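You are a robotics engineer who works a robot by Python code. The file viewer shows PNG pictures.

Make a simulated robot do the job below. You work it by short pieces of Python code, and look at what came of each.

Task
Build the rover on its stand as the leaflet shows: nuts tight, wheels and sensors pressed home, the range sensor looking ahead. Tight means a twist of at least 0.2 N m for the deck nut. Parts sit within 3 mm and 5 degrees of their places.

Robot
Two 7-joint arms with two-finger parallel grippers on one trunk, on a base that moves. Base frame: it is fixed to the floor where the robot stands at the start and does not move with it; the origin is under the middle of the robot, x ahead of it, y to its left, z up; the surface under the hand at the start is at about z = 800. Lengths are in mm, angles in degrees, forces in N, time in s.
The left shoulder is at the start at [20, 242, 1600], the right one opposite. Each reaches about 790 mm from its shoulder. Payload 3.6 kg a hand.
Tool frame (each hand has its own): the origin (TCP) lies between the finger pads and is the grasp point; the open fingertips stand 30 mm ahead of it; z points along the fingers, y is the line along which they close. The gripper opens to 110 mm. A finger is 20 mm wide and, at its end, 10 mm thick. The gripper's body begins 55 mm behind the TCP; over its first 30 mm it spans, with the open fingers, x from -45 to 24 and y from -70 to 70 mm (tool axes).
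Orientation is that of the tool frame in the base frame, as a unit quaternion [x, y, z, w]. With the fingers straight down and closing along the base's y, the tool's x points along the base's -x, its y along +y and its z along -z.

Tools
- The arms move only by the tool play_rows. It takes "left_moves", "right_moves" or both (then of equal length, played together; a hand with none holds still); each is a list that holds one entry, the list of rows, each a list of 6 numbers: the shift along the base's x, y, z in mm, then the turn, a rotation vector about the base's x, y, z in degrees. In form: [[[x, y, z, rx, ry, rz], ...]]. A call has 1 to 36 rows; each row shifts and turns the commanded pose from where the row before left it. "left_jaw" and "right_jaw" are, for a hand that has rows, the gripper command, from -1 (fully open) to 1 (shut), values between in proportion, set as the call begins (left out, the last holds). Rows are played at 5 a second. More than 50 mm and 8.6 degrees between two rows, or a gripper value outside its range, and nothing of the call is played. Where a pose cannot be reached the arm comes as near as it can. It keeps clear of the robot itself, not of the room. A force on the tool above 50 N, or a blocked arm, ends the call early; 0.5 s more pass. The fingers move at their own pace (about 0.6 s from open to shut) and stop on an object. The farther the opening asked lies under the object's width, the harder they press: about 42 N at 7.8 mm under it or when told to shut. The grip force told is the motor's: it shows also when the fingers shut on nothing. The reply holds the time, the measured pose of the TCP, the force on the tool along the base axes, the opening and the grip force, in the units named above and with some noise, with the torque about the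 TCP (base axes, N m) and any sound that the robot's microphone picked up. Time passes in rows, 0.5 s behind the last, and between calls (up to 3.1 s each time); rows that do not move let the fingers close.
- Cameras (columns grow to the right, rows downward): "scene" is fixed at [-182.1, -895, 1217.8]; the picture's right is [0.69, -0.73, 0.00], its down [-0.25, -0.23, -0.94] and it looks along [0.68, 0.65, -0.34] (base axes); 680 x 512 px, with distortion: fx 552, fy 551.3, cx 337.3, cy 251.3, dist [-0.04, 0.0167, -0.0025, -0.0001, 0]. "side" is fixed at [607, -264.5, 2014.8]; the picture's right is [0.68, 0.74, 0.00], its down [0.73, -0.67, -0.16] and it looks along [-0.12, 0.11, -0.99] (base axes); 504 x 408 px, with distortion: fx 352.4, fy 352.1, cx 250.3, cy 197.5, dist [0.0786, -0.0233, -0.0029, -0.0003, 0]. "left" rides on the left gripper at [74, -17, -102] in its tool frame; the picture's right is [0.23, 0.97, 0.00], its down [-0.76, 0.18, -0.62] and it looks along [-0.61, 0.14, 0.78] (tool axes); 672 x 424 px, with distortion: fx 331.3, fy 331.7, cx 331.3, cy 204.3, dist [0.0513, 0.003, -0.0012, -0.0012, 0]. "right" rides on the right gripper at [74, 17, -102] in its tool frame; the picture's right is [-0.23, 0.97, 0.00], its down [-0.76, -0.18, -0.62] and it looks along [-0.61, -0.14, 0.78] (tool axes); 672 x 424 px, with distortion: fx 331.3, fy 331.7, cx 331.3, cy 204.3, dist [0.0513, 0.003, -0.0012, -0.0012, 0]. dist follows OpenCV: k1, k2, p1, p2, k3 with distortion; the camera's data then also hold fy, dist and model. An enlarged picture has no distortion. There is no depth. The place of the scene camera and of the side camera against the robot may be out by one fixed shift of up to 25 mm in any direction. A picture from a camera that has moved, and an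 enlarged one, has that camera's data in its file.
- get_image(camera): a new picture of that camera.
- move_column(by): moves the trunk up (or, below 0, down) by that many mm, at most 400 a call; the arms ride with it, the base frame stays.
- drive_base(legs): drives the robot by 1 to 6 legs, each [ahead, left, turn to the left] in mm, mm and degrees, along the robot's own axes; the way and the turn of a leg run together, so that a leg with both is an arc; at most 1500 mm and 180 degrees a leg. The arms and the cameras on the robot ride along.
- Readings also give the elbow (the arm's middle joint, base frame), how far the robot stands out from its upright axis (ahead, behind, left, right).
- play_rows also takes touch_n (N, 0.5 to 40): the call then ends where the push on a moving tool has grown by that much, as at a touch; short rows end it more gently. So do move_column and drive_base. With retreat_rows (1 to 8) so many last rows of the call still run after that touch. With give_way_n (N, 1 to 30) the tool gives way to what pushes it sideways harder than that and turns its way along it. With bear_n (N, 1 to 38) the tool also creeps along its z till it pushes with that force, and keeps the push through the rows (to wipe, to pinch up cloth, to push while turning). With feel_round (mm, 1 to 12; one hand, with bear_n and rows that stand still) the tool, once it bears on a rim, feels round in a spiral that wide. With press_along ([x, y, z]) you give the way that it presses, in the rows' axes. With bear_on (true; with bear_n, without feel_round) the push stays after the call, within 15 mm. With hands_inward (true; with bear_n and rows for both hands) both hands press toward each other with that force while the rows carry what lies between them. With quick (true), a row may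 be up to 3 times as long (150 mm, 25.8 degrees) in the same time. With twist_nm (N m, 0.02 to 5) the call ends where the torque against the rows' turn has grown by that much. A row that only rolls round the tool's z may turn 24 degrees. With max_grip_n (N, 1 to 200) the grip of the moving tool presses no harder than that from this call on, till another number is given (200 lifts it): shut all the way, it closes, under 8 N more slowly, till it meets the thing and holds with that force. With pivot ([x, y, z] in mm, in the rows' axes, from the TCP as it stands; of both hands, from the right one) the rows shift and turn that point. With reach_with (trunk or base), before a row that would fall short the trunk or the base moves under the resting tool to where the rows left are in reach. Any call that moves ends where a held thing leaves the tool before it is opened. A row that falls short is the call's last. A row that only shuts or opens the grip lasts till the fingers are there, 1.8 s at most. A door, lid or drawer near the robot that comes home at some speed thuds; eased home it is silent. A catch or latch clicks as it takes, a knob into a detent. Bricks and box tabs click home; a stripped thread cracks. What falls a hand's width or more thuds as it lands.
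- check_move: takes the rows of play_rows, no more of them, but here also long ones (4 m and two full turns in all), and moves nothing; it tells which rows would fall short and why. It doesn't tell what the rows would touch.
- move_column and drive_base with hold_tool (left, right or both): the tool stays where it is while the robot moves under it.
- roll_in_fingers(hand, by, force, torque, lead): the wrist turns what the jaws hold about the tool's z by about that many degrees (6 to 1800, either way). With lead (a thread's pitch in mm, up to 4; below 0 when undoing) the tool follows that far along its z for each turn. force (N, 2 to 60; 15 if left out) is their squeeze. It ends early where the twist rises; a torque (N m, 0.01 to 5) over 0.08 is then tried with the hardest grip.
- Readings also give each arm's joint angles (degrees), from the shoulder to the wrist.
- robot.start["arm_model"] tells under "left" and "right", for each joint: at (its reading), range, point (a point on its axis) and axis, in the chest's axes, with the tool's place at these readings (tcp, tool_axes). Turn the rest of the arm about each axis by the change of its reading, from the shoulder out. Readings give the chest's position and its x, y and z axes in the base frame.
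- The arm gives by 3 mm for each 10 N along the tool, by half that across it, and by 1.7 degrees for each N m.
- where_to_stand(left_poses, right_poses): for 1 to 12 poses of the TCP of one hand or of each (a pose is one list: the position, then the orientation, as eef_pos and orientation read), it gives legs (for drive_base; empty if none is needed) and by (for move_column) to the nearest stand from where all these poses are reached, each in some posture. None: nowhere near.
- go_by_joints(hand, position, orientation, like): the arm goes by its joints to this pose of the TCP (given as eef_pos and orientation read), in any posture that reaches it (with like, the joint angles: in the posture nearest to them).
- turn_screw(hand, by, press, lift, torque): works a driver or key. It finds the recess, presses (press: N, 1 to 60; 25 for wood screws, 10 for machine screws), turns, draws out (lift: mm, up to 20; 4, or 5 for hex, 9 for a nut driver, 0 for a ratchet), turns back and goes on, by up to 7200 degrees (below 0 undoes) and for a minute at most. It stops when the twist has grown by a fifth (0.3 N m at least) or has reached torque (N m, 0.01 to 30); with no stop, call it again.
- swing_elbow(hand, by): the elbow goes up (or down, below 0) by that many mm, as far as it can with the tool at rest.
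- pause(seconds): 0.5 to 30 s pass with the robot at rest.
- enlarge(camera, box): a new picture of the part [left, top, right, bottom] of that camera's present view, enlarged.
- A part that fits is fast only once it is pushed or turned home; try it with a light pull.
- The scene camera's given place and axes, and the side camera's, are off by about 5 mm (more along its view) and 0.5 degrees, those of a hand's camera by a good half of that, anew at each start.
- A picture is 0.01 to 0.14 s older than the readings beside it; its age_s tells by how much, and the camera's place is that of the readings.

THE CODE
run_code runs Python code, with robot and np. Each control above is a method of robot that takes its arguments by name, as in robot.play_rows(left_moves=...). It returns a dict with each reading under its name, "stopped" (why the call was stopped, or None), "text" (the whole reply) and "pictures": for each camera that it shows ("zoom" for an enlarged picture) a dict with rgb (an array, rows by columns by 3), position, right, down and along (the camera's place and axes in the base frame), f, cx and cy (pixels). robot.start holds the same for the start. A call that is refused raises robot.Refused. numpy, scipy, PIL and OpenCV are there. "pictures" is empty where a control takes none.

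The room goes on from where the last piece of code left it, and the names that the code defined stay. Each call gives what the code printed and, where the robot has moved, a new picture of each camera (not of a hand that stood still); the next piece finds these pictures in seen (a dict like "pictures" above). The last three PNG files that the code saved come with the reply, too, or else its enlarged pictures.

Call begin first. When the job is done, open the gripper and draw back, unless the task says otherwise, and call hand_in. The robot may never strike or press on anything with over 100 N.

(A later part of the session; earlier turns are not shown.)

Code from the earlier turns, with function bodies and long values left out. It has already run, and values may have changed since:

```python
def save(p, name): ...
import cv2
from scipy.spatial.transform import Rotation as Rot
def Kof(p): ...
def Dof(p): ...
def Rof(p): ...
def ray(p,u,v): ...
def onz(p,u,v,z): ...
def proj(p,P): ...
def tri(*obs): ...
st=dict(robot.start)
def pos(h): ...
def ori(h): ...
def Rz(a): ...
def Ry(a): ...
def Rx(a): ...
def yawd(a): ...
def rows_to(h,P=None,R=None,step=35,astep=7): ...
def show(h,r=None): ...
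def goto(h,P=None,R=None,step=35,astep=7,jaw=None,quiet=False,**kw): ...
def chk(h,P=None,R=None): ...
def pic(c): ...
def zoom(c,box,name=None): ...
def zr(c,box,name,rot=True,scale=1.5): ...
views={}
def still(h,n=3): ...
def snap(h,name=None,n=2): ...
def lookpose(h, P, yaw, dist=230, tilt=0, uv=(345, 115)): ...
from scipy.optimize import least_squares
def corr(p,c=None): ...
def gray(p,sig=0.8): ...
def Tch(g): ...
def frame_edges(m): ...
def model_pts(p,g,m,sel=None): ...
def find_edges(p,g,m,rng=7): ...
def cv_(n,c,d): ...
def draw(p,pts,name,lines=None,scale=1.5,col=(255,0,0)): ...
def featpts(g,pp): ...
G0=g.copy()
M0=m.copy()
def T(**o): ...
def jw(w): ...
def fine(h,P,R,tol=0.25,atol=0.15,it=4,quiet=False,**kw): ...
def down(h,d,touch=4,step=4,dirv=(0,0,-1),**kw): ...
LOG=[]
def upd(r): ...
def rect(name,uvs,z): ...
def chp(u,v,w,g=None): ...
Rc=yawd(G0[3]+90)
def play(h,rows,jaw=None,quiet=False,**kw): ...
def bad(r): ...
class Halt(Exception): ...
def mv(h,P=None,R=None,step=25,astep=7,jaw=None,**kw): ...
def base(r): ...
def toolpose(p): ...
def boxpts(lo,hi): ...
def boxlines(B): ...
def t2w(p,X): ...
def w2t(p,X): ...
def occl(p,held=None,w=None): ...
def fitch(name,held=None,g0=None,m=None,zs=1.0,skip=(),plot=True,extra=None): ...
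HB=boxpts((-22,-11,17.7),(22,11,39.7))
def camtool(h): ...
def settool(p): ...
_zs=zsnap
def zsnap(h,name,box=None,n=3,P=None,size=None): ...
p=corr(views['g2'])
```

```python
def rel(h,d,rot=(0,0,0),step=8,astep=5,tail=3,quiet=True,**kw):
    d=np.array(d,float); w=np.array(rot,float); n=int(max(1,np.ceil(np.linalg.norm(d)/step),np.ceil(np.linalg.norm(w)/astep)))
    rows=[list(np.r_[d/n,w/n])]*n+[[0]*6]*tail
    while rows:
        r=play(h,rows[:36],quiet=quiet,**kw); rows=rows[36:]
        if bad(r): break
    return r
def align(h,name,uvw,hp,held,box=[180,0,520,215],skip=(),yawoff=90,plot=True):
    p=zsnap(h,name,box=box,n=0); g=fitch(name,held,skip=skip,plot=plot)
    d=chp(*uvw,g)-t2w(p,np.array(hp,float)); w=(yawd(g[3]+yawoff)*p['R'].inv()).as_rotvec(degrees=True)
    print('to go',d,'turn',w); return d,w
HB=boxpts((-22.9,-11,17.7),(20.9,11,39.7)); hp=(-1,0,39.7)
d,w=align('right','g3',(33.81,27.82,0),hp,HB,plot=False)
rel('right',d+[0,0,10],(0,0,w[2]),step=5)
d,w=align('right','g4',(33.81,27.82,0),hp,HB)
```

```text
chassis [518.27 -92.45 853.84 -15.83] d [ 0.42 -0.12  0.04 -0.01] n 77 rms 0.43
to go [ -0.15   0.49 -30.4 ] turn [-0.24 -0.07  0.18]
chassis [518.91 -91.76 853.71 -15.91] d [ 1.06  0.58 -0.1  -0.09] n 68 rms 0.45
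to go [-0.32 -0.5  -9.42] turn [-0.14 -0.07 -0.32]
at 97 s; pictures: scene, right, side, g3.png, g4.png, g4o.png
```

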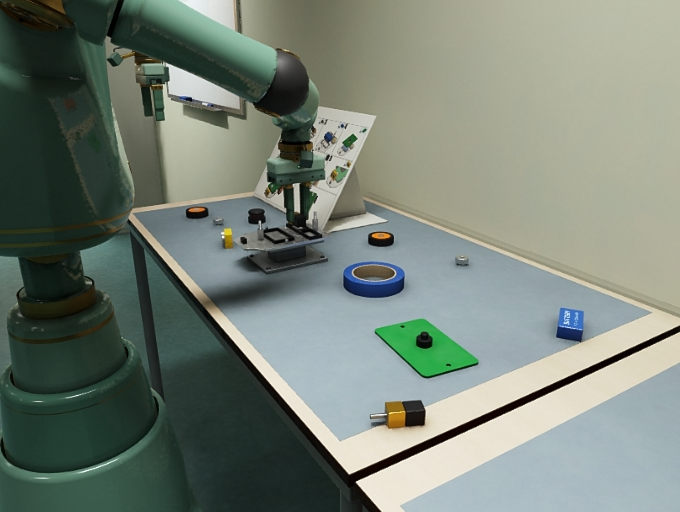

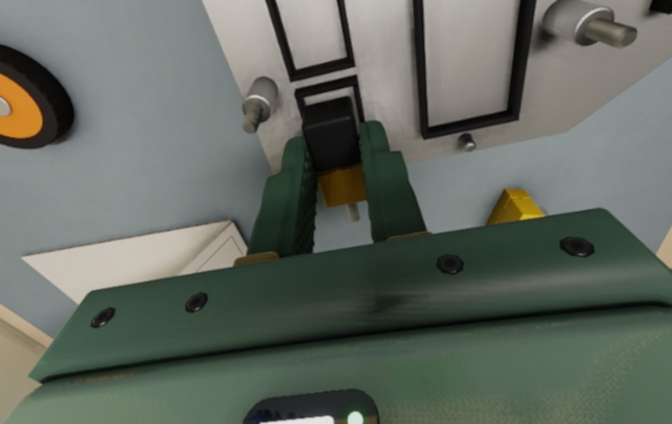

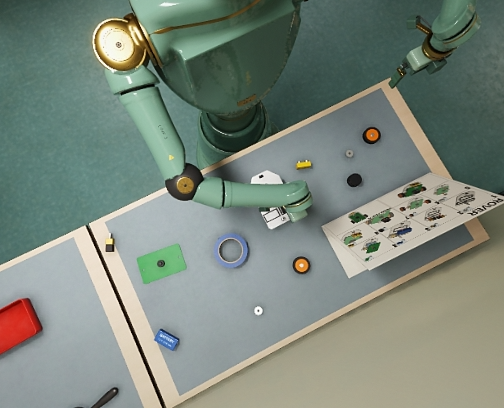

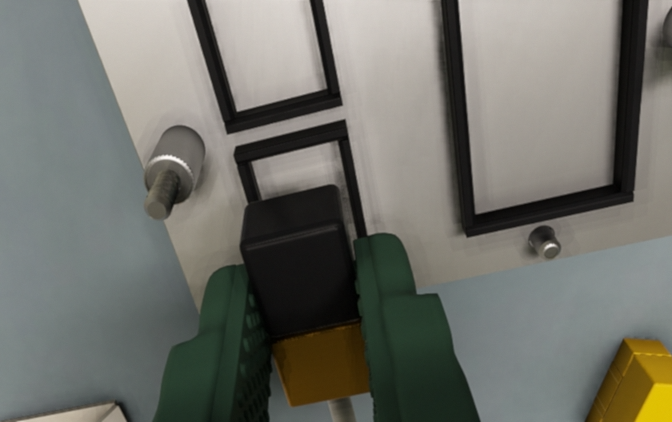

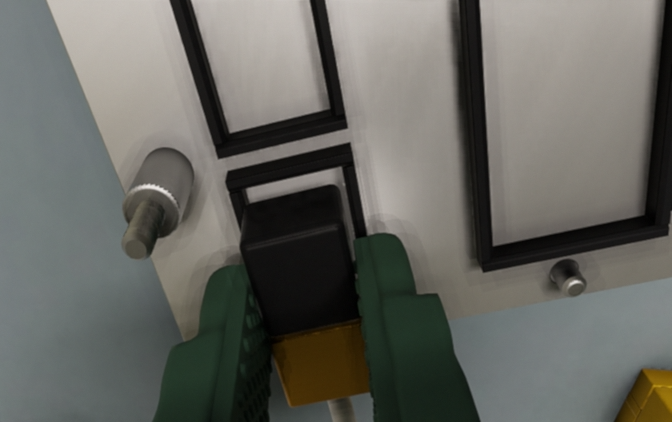

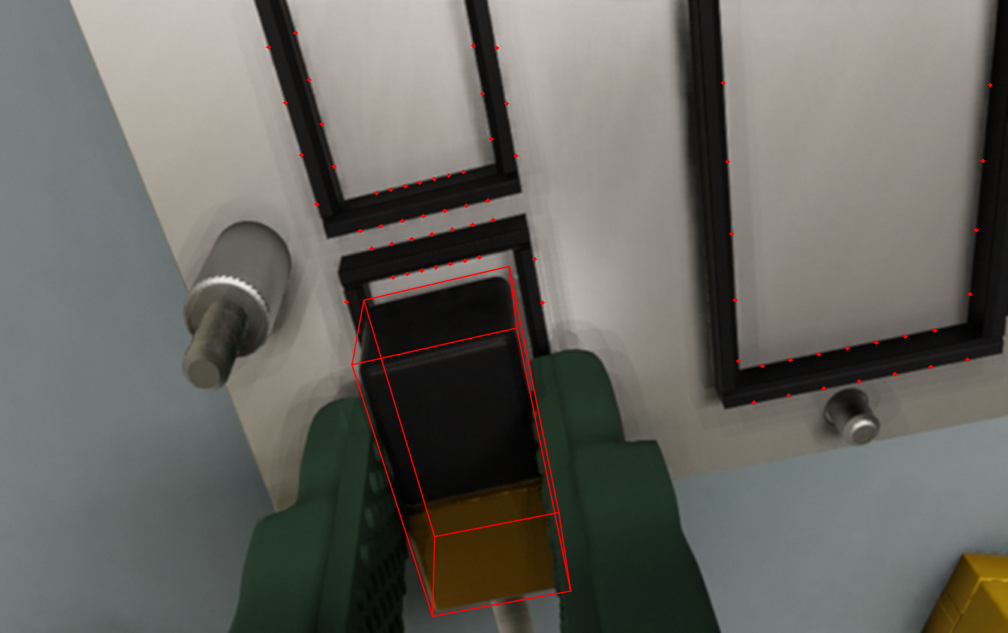

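```python
rel('right',[d[0],d[1]-0.2,0],tail=2)
z0=pos('right')[2]
r=down('right',13,touch=4,step=1)
d,w=align('right','g4',(33.81,27.82,0),hp,HB)
```

```text
right t 101.0 pos [557.5 -75.4 894.3] ypr [74.47 -0.07  0.09] F [-0.1, 0.6, -1.2] T [0.0, 0.05, 0.01] w 21.7 g 25.3 stop: stopped in row 12 (right hand): the force on the tool changed by as much as was asked; the commanded pose now lies on the row's line, as far along as the tool got
   | right joints allow a turn about the tool's z of: [170.0, -170.0]
   | stopped in row 12 (right hand): the force on the tool changed by as much as was asked; the commanded pose now lies on the row's line, as far along as the tool got
chassis [517.12 -91.78 853.62 -15.73] d [-0.73  0.55 -0.18  0.09] n 63 rms 0.49
to go [ 0.09  0.2  -1.14] turn [-0.16 -0.2  -0.23]
at 101 s; pictures: scene, right, side, g4.png, g4o.png
```

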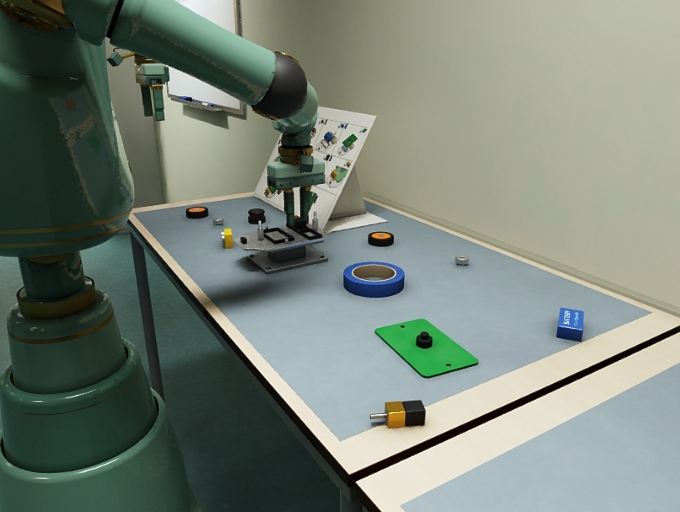

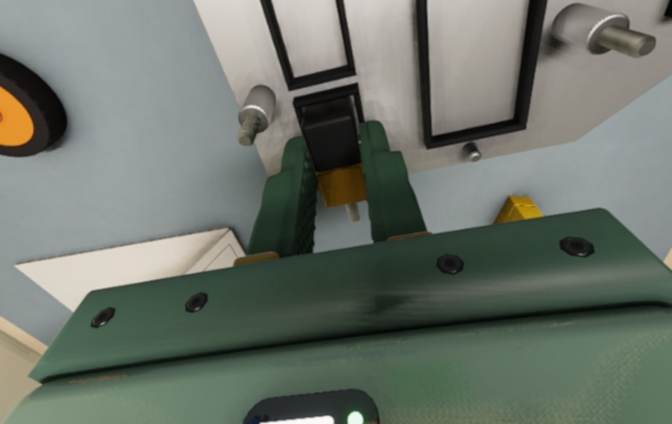

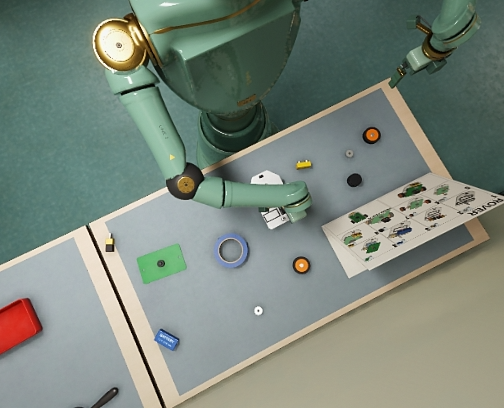

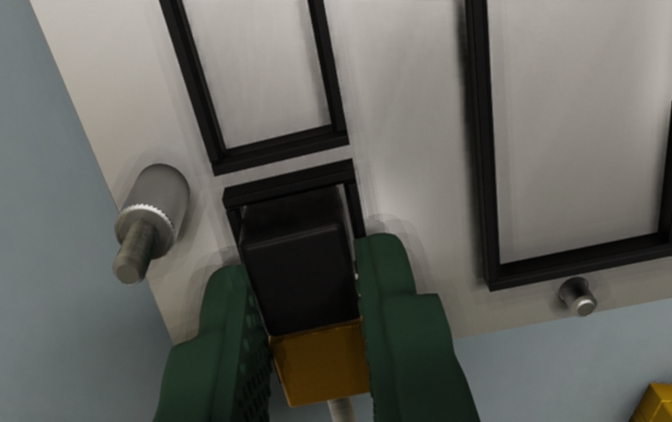

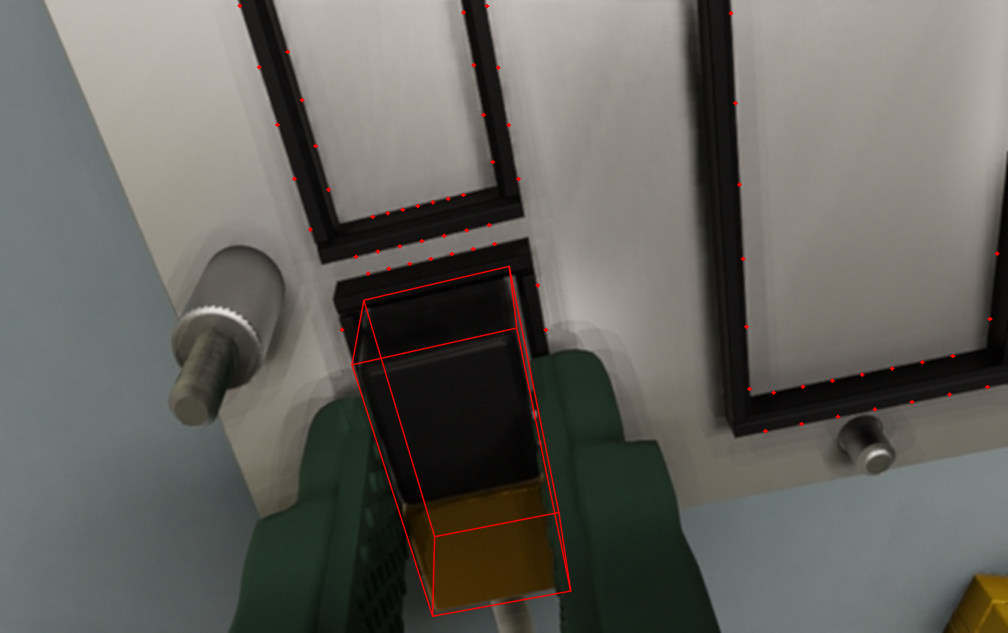

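```python
play('right',[[0]*6]*4,jaw=jw(36))
rel('right',[0,0,70],step=12)
p=zsnap('right','g5',box=[200,0,500,190],n=0)
mv('right',[450,-300,980],yawd(30),step=35,jaw=jw(70))
Pm=np.array([246,-590,820.])
P,R=lookpose('right',Pm,-35,190,0,uv=(345,130)); print(P)
mv('right',P+[0,0,70],R,step=35); mv('right',P,R)
p=zsnap('right','m1_0',P=Pm,size=220); show('right')
```

```text
right t 102.1 pos [557.8 -75.3 893.8] ypr [74.47  0.02  0.16] F [0.2, -0.5, -0.4] T [0.01, 0.01, -0.02] w 36.3 g 0.1 stop: None
   | right joints allow a turn about the tool's z of: [170.0, -170.0]
[ 235.94 -589.77  888.84]
right t 111.2 pos [ 234.  -591.1  887.1] ypr [-35.02  -0.29   0.21] F [0.7, -1.1, -0.3] T [-0.01, 0.02, 0.0] w 69.5 g 0.0 stop: None
at 111 s; pictures: scene, right, side, g5.png, m1_0.png
```

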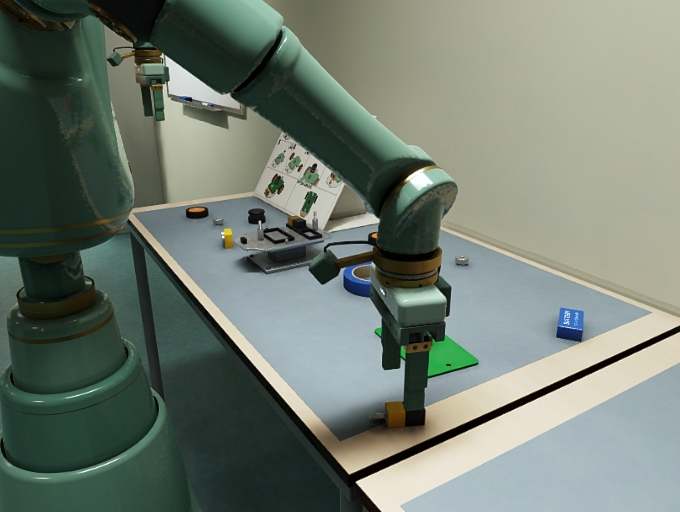

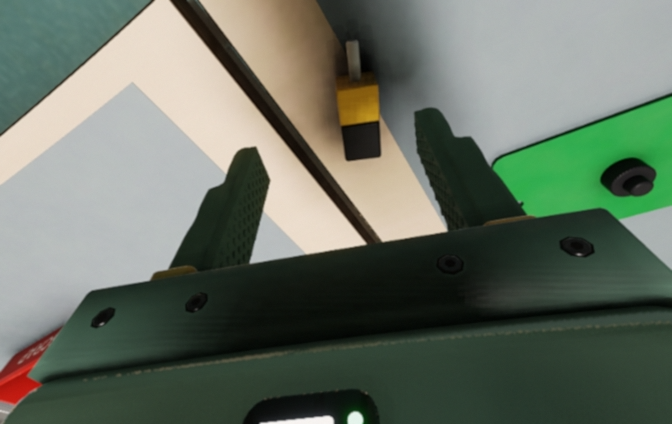

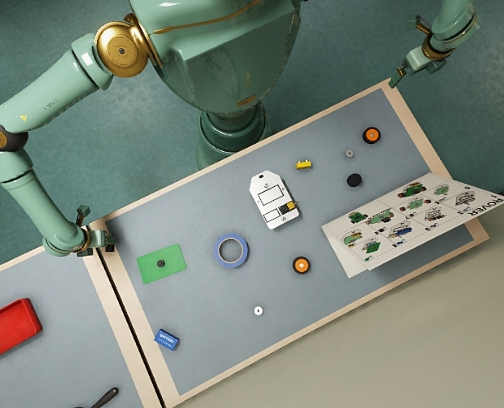

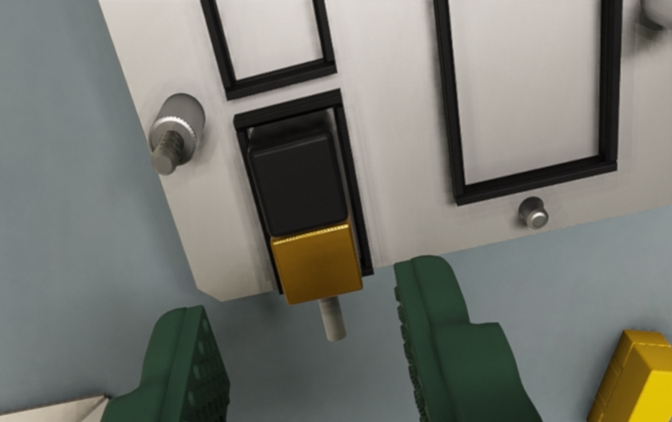

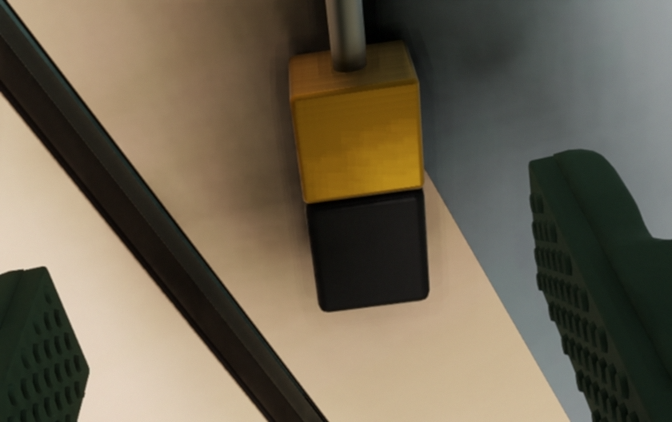

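```python
Cm,am,Q=rect('m1_0',[(290,99),(320,312),(430,299),(420,79)],822)
def approach(h,name,P,R,step=8,**kw):
    p=views[name]; return rel(h,np.array(P)-p['tcp'],(R*p['R'].inv()).as_rotvec(degrees=True),step=step,**kw)
Rm=yawd(am)
approach('right','m1_0',[Cm[0],Cm[1],865],Rm,jaw=jw(42))
rel('right',[0,0,-25],step=5,touch_n=4)
p=zsnap('right','g1',box=[230,60,470,211],n=0); show('right')
```

```text
centre [ 248.24 -588.43  822.  ] sides [21.65 41.68 21.06 42.05] yaw -40.36 49.94
right t 114.5 pos [ 247.6 -588.2  841.5] ypr [-40.13  -0.03   0.25] F [-0.1, 0.0, -0.5] T [-0.03, 0.02, -0.02] w 41.4 g 0.1 stop: None
at 115 s; pictures: scene, right, side, g1.png
```

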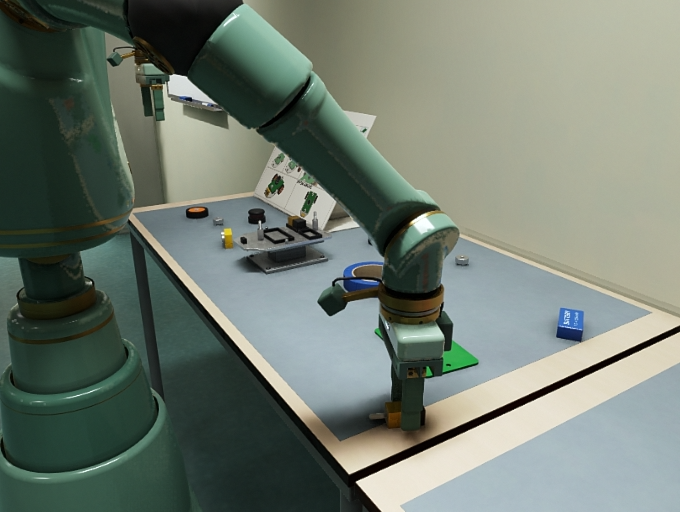

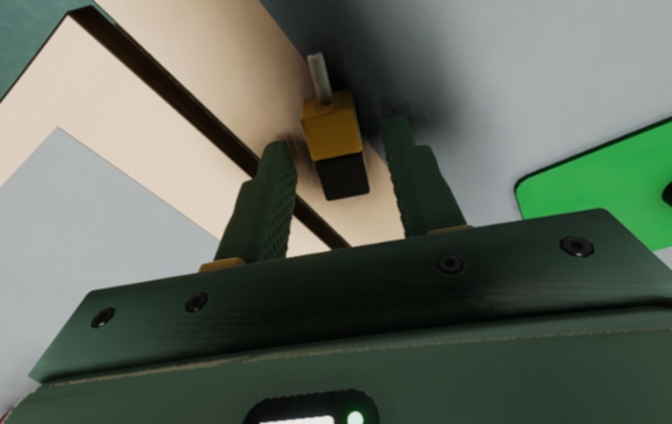

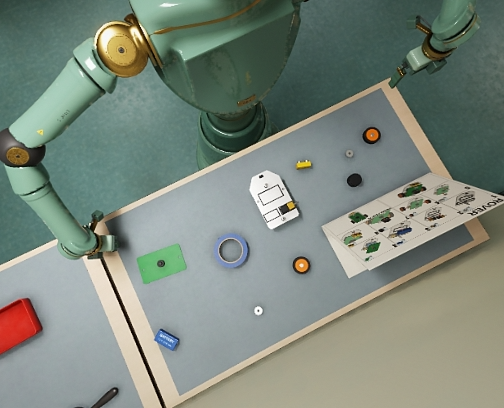

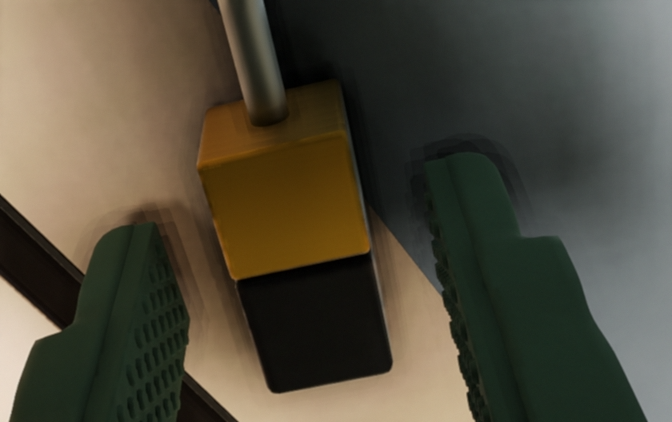

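```python
rel('right',[0,0,-1],tail=1)
play('right',[[0]*6]*6,jaw=1,max_grip_n=30)
p=zsnap('right','g2',box=[230,60,470,211],n=0); print(p['tcp'])
rel('right',[0,0,110],step=20)
mv('right',[450,-300,965],yawd(20),step=30)
mv('right',chp(33.8,-27.8,105),Rc,step=25); still('right',2)
mv('right',chp(33.8,-27.8,72),Rc,step=10)
p=zsnap('right','g3',box=[180,0,520,215]); show('right')
```

```text
right t 117.4 pos [ 249.8 -586.9  840.6] ypr [-40.13  -0.03   0.25] F [-0.6, 1.0, 1.6] T [0.02, -0.04, -0.01] w 21.5 g 25.2 stop: None
   | right joints allow a turn about the tool's z of: [140.0, -200.0]
[ 249.72 -587.84  839.76]
right t 126.7 pos [ 541.6 -126.3  926.6] ypr [74.31  0.23 -0.11] F [-0.4, 0.0, -0.7] T [0.02, 0.01, -0.01] w 21.5 g 25.3 stop: None
at 127 s; pictures: scene, right, side, g2.png, g3.png
```

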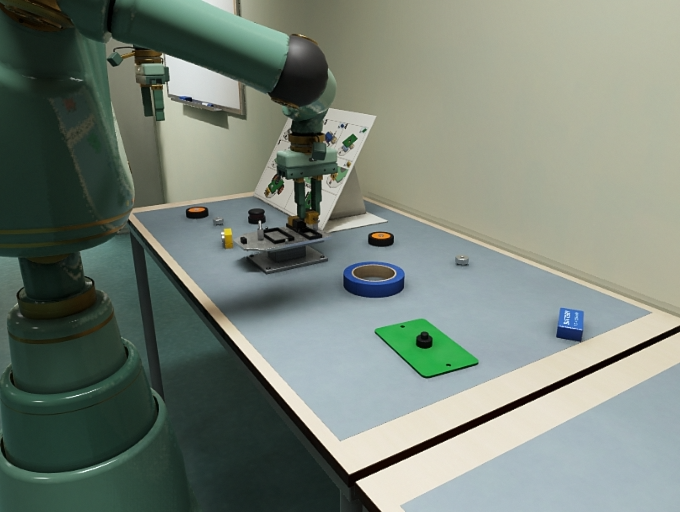

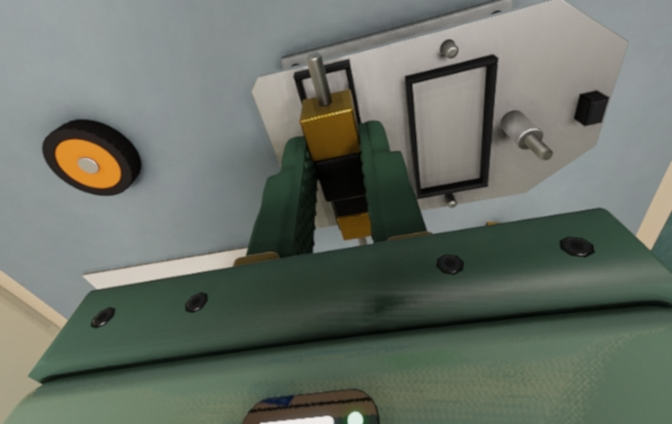

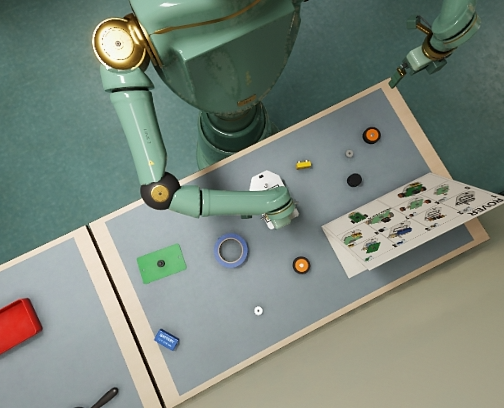

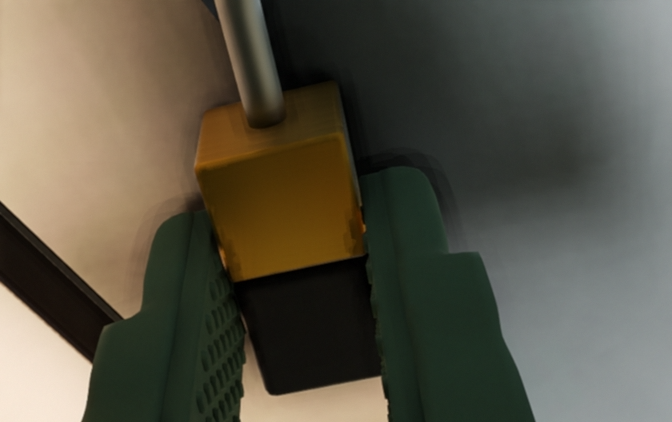

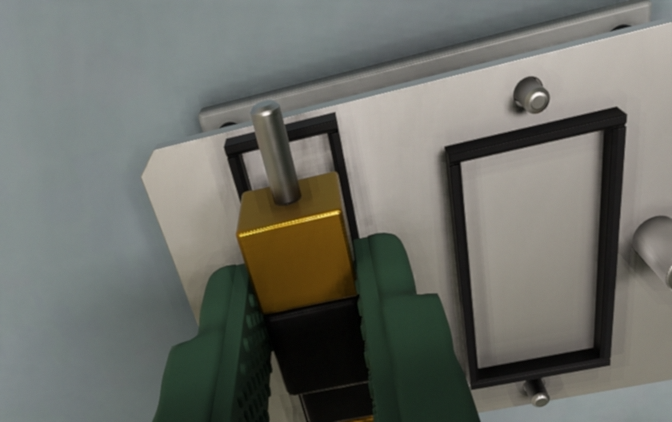

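```python
p=corr(views['g2'])
print(w2t(p,[onz(p,*uv,822) for uv in [(194,169),(349,130),(267,396),(383,375),(232,283),(368,254)]]))
print(w2t(p,[onz(p,*uv,800) for uv in [(202,111),(338,80)]]))
HB=boxpts((-20.3,-11,17.8),(22.3,11,39.8)); hp=(1,0,39.8)
d,w=align('right','g3',(33.81,-27.82,0),hp,HB,plot=True)
```

```text
[[ 22.47 -10.25  17.7 ]
 [ 23.02  11.72  17.76]
 [-18.67 -10.08  17.76]
 [-18.82   9.3   17.81]
 [  3.57  -9.97  17.73]
 [  3.72  10.86  17.78]]
[[ 22.32 -10.77  39.7 ]
 [ 22.17  10.99  39.76]]
chassis [517.3  -92.65 853.75 -15.74] d [-0.54 -0.31 -0.06  0.08] n 58 rms 0.47
to go [  2.32   0.12 -32.66] turn [ 0.09  0.16 -0.07]
at 127 s; pictures: g3.png, g3o.png
```

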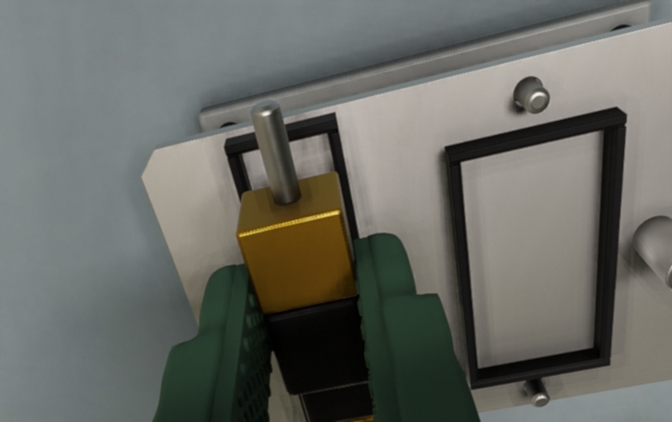

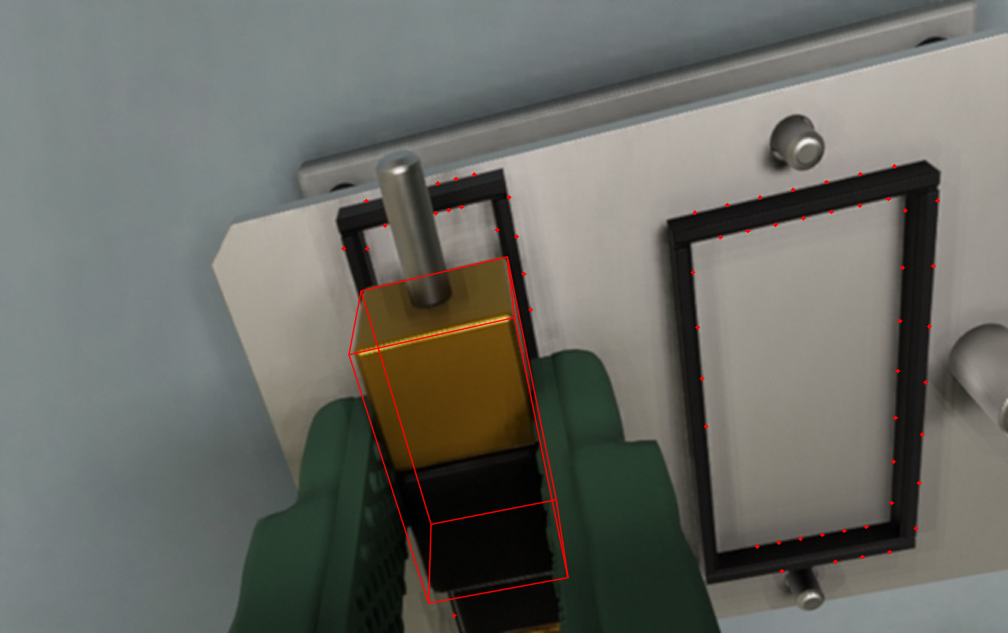

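```python
hp=(1.6,0.4,39.8); HB=boxpts((-19.4,-10.6,17.8),(22.6,11.4,39.8))
d,w=align('right','g3',(33.81,-27.82,0),hp,HB,plot=False)
rel('right',d+[0,0,10],(0,0,w[2]),step=5)
d,w=align('right','g4',(33.81,-27.82,0),hp,HB,plot=False)
rel('right',[d[0],d[1],0],tail=2)
r=down('right',13,touch=4,step=1)
d,w=align('right','g4',(33.81,-27.82,0),hp,HB)
```

```text
chassis [517.29 -92.63 853.72 -15.74] d [-0.55 -0.3  -0.08  0.07] n 56 rms 0.47
to go [  2.85   0.6  -32.68] turn [ 0.09  0.16 -0.08]
chassis [517.93 -91.89 854.33 -15.81] d [0.08 0.44 0.53 0.01] n 52 rms 0.53
to go [  0.3    0.03 -10.72] turn [ 0.02  0.13 -0.04]
right t 130.6 pos [ 543.8 -127.4  901.6] ypr [74.31  0.23 -0.11] F [0.3, -0.3, -1.3] T [-0.02, 0.01, -0.02] w 21.5 g 25.0 stop: stopped in row 5 (right hand): the force on the tool changed by as much as was asked; the commanded pose now lies on the row's line, as far along as the tool got
   | right joints allow a turn about the tool's z of: [170.0, -170.0]
   | stopped in row 5 (right hand): the force on the tool changed by as much as was asked; the commanded pose now lies on the row's line, as far along as the tool got
chassis [517.61 -92.13 853.41 -15.74] d [-0.24  0.21 -0.39  0.08] n 50 rms 0.5
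to go [-0.24  0.76 -8.84] turn [ 0.05  0.18 -0.02]
at 131 s; pictures: scene, right, side, g3.png, g4.png, g4o.png
```

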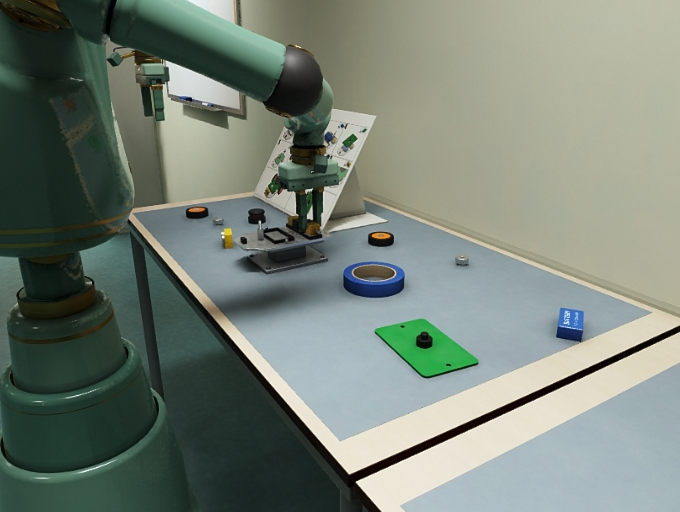

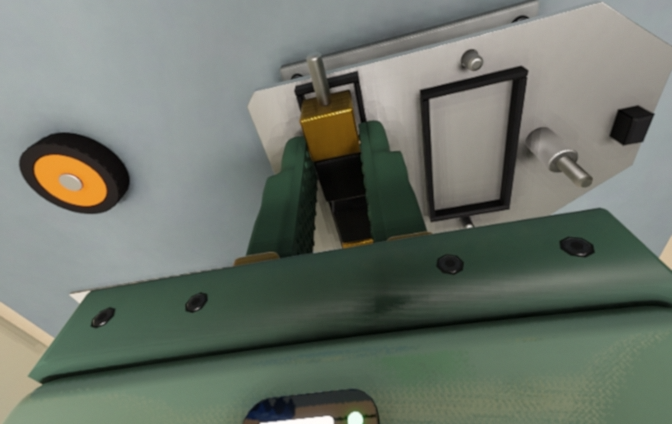

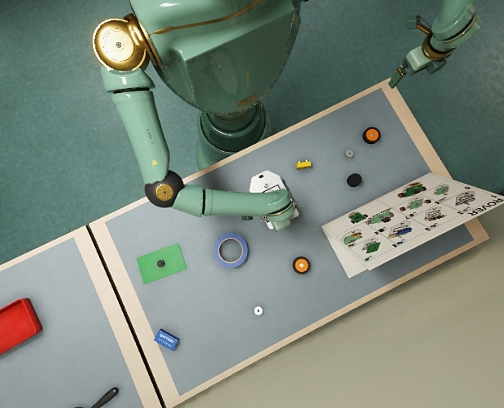

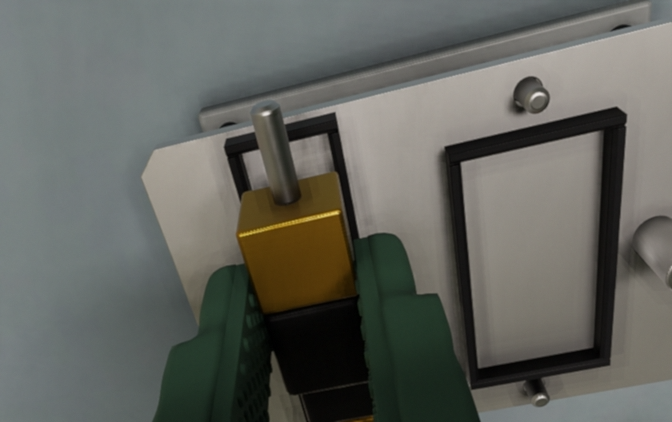

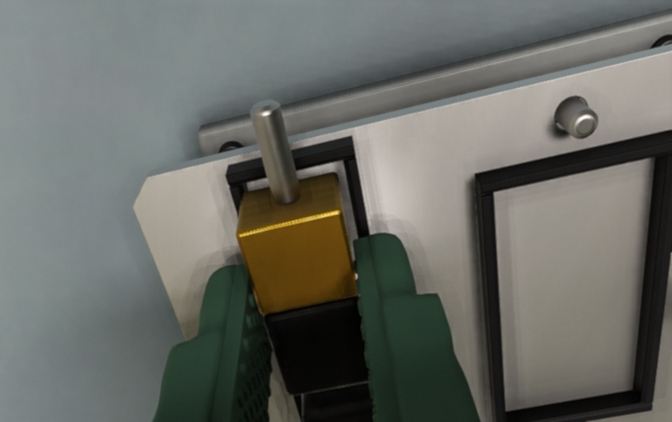

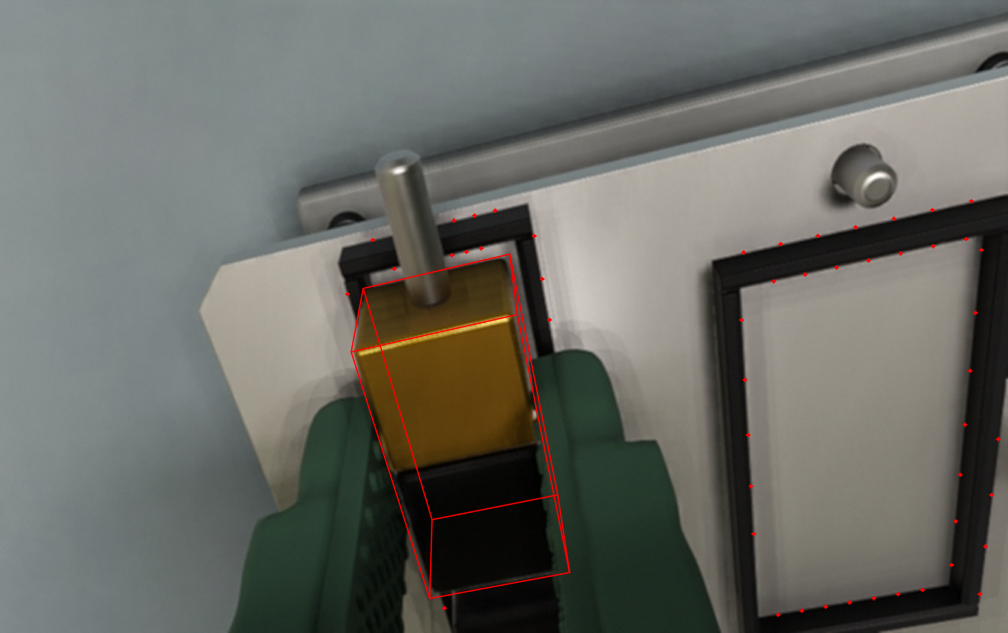

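```python
def cd(u,v,w=0): return Rz(G0[3]).apply([u,v,w])
hp=(1.4,0,39.8); HB=boxpts((-19.6,-11,17.8),(22.4,11,39.8))
rel('right',cd(-0.8,0.4,0.5),tail=3)
d,w=align('right','g4',(33.81,-27.82,0),hp,HB,plot=False)
r=down('right',12,touch=4,step=1)
d,w=align('right','g4',(33.81,-27.82,0),hp,HB,plot=False)
```

```text
chassis [518.41 -91.7  852.86 -15.68] d [ 0.56  0.64 -0.95  0.14] n 53 rms 0.62
to go [ 0.33  0.21 -8.67] turn [-0.14 -0.22  0.14]
right t 132.7 pos [ 543.5 -126.6  902.4] ypr [74.31 -0.12  0.34] F [-0.8, 0.4, -1.4] T [0.01, -0.02, 0.0] w 21.5 g 24.6 stop: stopped in row 4 (right hand): the force on the tool changed by as much as was asked; the commanded pose now lies on the row's line, as far along as the tool got
   | right joints allow a turn about the tool's z of: [170.0, -170.0]
   | stopped in row 4 (right hand): the force on the tool changed by as much as was asked; the commanded pose now lies on the row's line, as far along as the tool got
chassis [518.42 -91.64 852.89 -15.64] d [ 0.57  0.7  -0.92  0.18] n 53 rms 0.62
to go [ 0.24  0.08 -8.87] turn [-0.18 -0.24  0.16]
at 133 s; pictures: scene, side, g4.png
```

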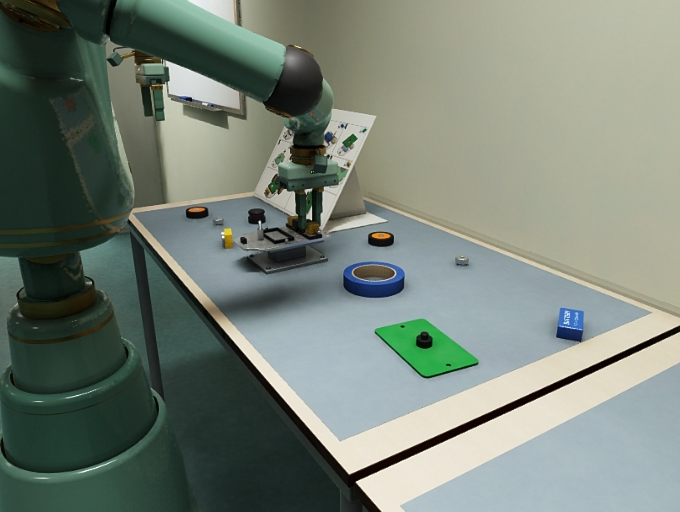

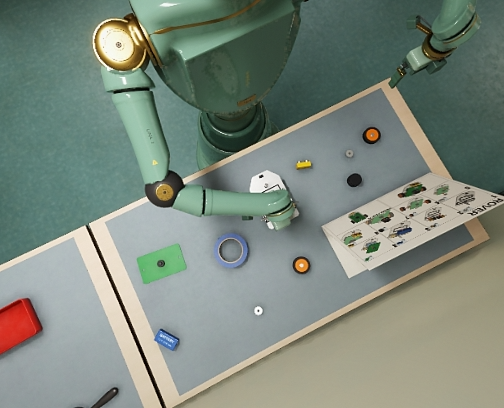

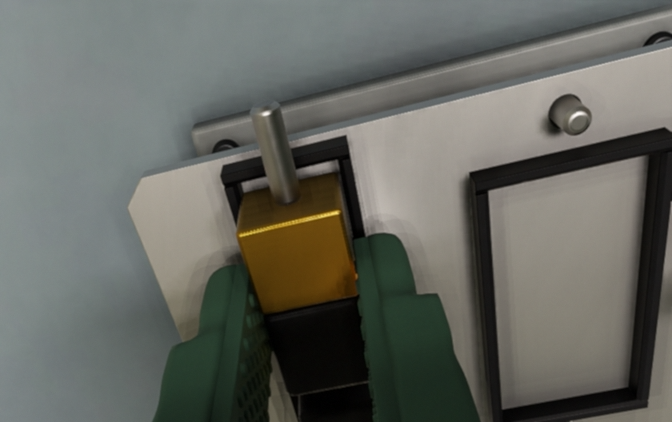

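```python
r=play('right',[[0]*6]*8,bear_n=5,bear_on=True)
print(st.get('right_mean force'))
p=zsnap('right','g5',box=[275,55,395,131],n=0)
d,w=align('right','g4',(33.81,-27.82,0),hp,HB,plot=False)
zoom('scene',[270,190,345,246],'b.png')
```

```text
right t 134.4 pos [ 543.2 -126.8  902. ] ypr [74.31 -0.14  0.18] F [-0.3, -2.1, 2.7] T [0.0, 0.01, -0.02] w 21.5 g 25.2 stop: None
   | right joints allow a turn about the tool's z of: [170.0, -170.0]
[-0.59, -2.48, 3.7]
chassis [518.36 -91.56 852.93 -15.62] d [ 0.51  0.78 -0.87  0.2 ] n 51 rms 0.61
to go [ 0.54  0.36 -8.42] turn [-0.15 -0.18  0.19]
at 134 s; pictures: scene, side, g5.png, g4.png, b.png
```

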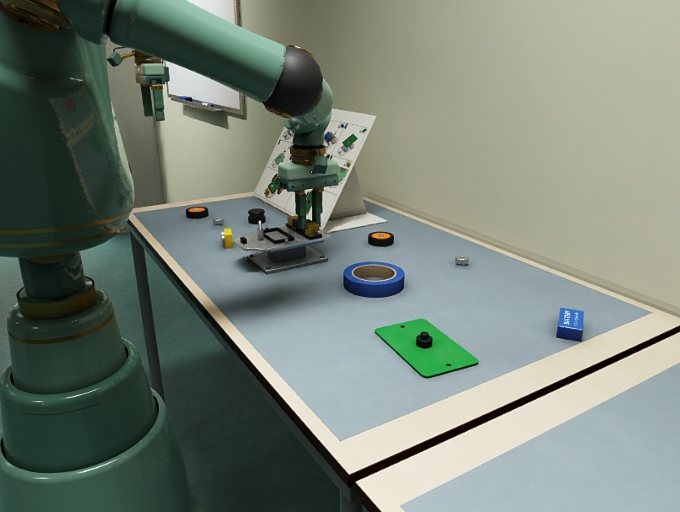

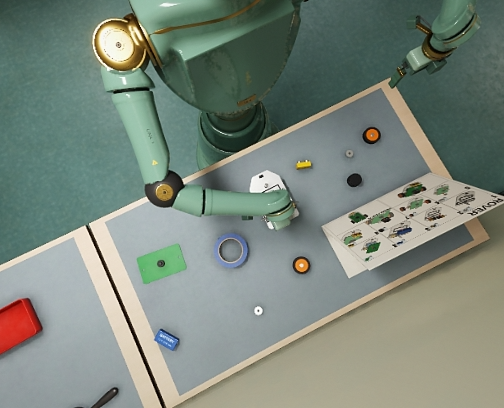

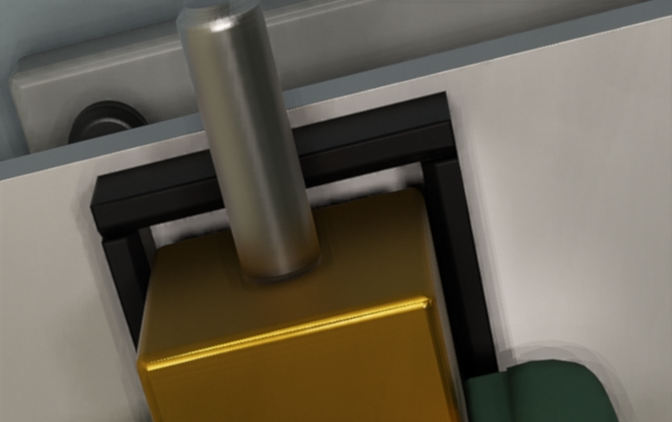

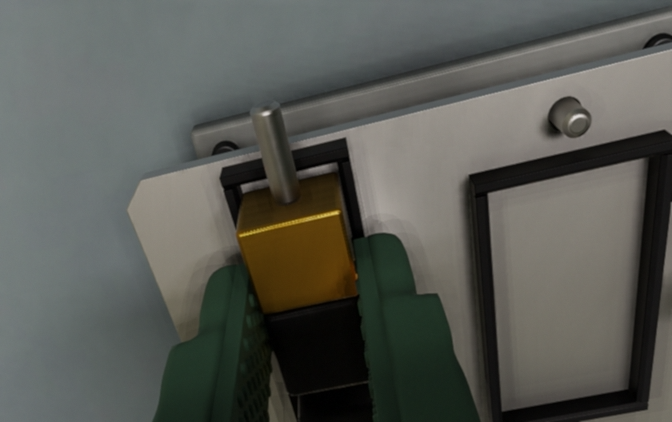

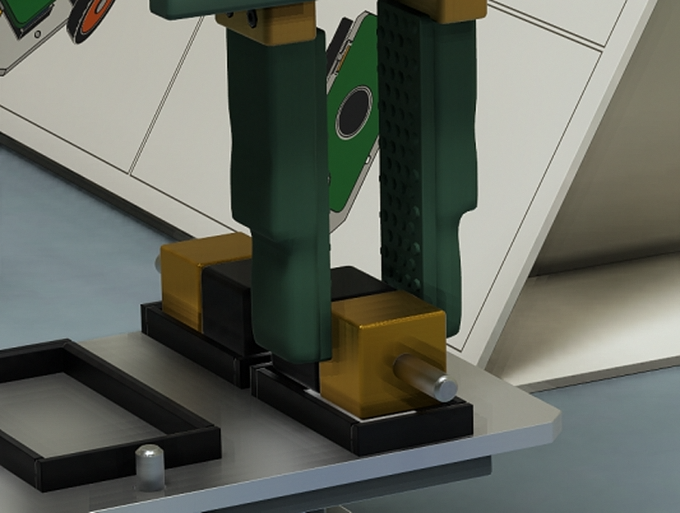

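```python
rel('right',[0,0,1.5],tail=1)
rel('right',cd(0.2,-1.3,0),tail=2)
r=down('right',13,touch=4,step=1)
d,w=align('right','g4',(33.81,-27.82,0),hp,HB,plot=False)
zoom('scene',[270,190,345,246],'b.png')
```

```text
right t 138.0 pos [ 542.9 -127.   896.1] ypr [74.31 -0.12  0.34] F [-0.1, -0.2, -0.8] T [0.03, -0.01, -0.03] w 21.5 g 25.2 stop: stopped in row 9 (right hand): the force on the tool changed by as much as was asked; the commanded pose now lies on the row's line, as far along as the tool got
   | right joints allow a turn about the tool's z of: [170.0, -170.0]
   | stopped in row 9 (right hand): the force on the tool changed by as much as was asked; the commanded pose now lies on the row's line, as far along as the tool got
chassis [518.21 -91.69 853.34 -15.67] d [ 0.37  0.65 -0.47  0.15] n 39 rms 0.47
to go [ 0.22  1.22 -2.56] turn [-0.27 -0.18  0.18]
at 138 s; pictures: scene, right, side, g4.png, b.png
```

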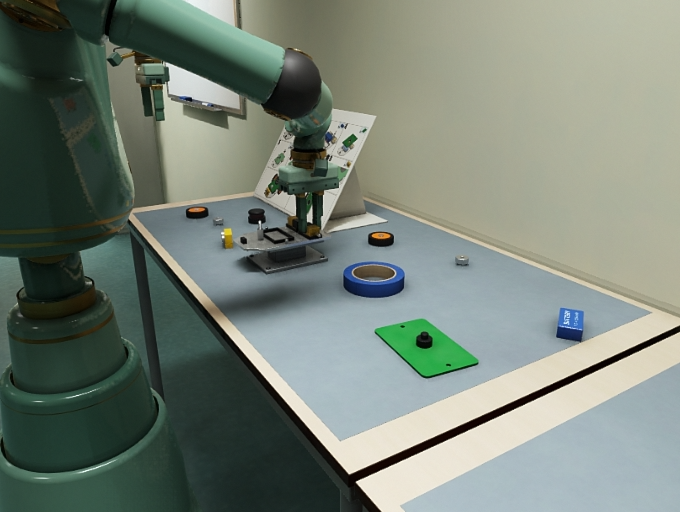

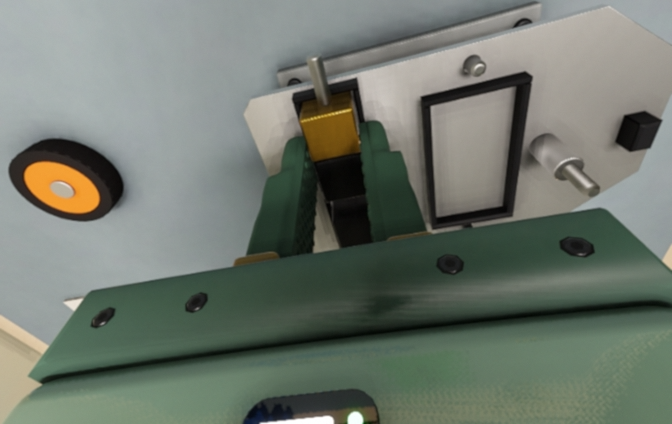

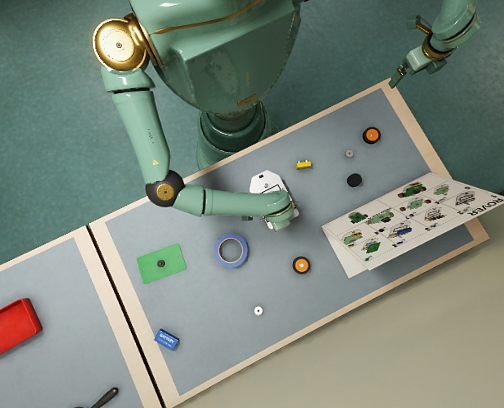

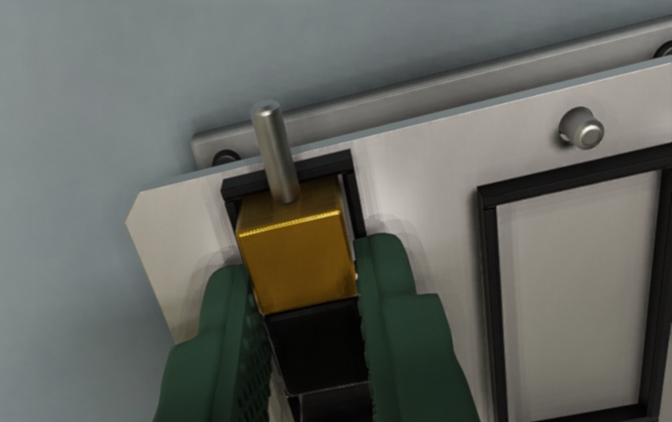

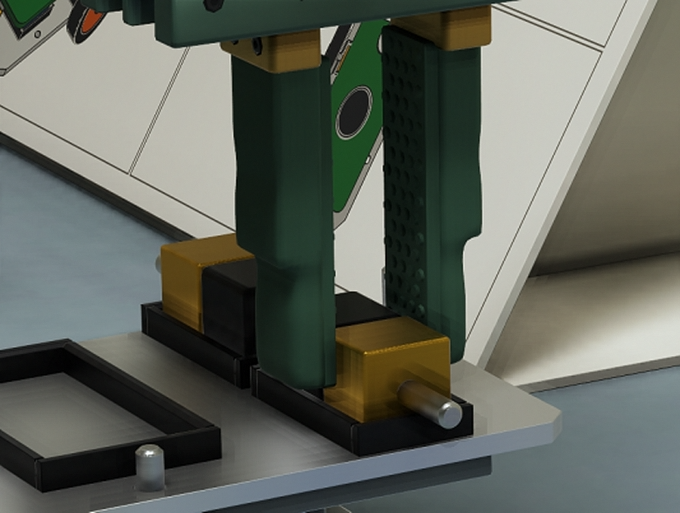

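```python
play('right',[[0]*6]*4,jaw=jw(36))
rel('right',[0,0,70],step=12)
P,R=lookpose('right',chp(30,0,15),-16,200,10,uv=(345,120)); print(P)
mv('right',P+[0,0,25],R,jaw=jw(90)); mv('right',P,R)
p=zsnap('right','k0',box=[190,10,500,206]); 
zoom('scene',[270,200,345,256],'b.png')
```

```text
right t 138.9 pos [ 543.1 -127.2  896.2] ypr [74.31 -0.12  0.34] F [0.5, 0.4, -0.2] T [0.0, 0.04, 0.03] w 35.5 g 0.0 stop: None
   | right joints allow a turn about the tool's z of: [170.0, -170.0]
[ 524.38 -100.46  946.5 ]
at 145 s; pictures: scene, right, side, k0.png, b.png
```

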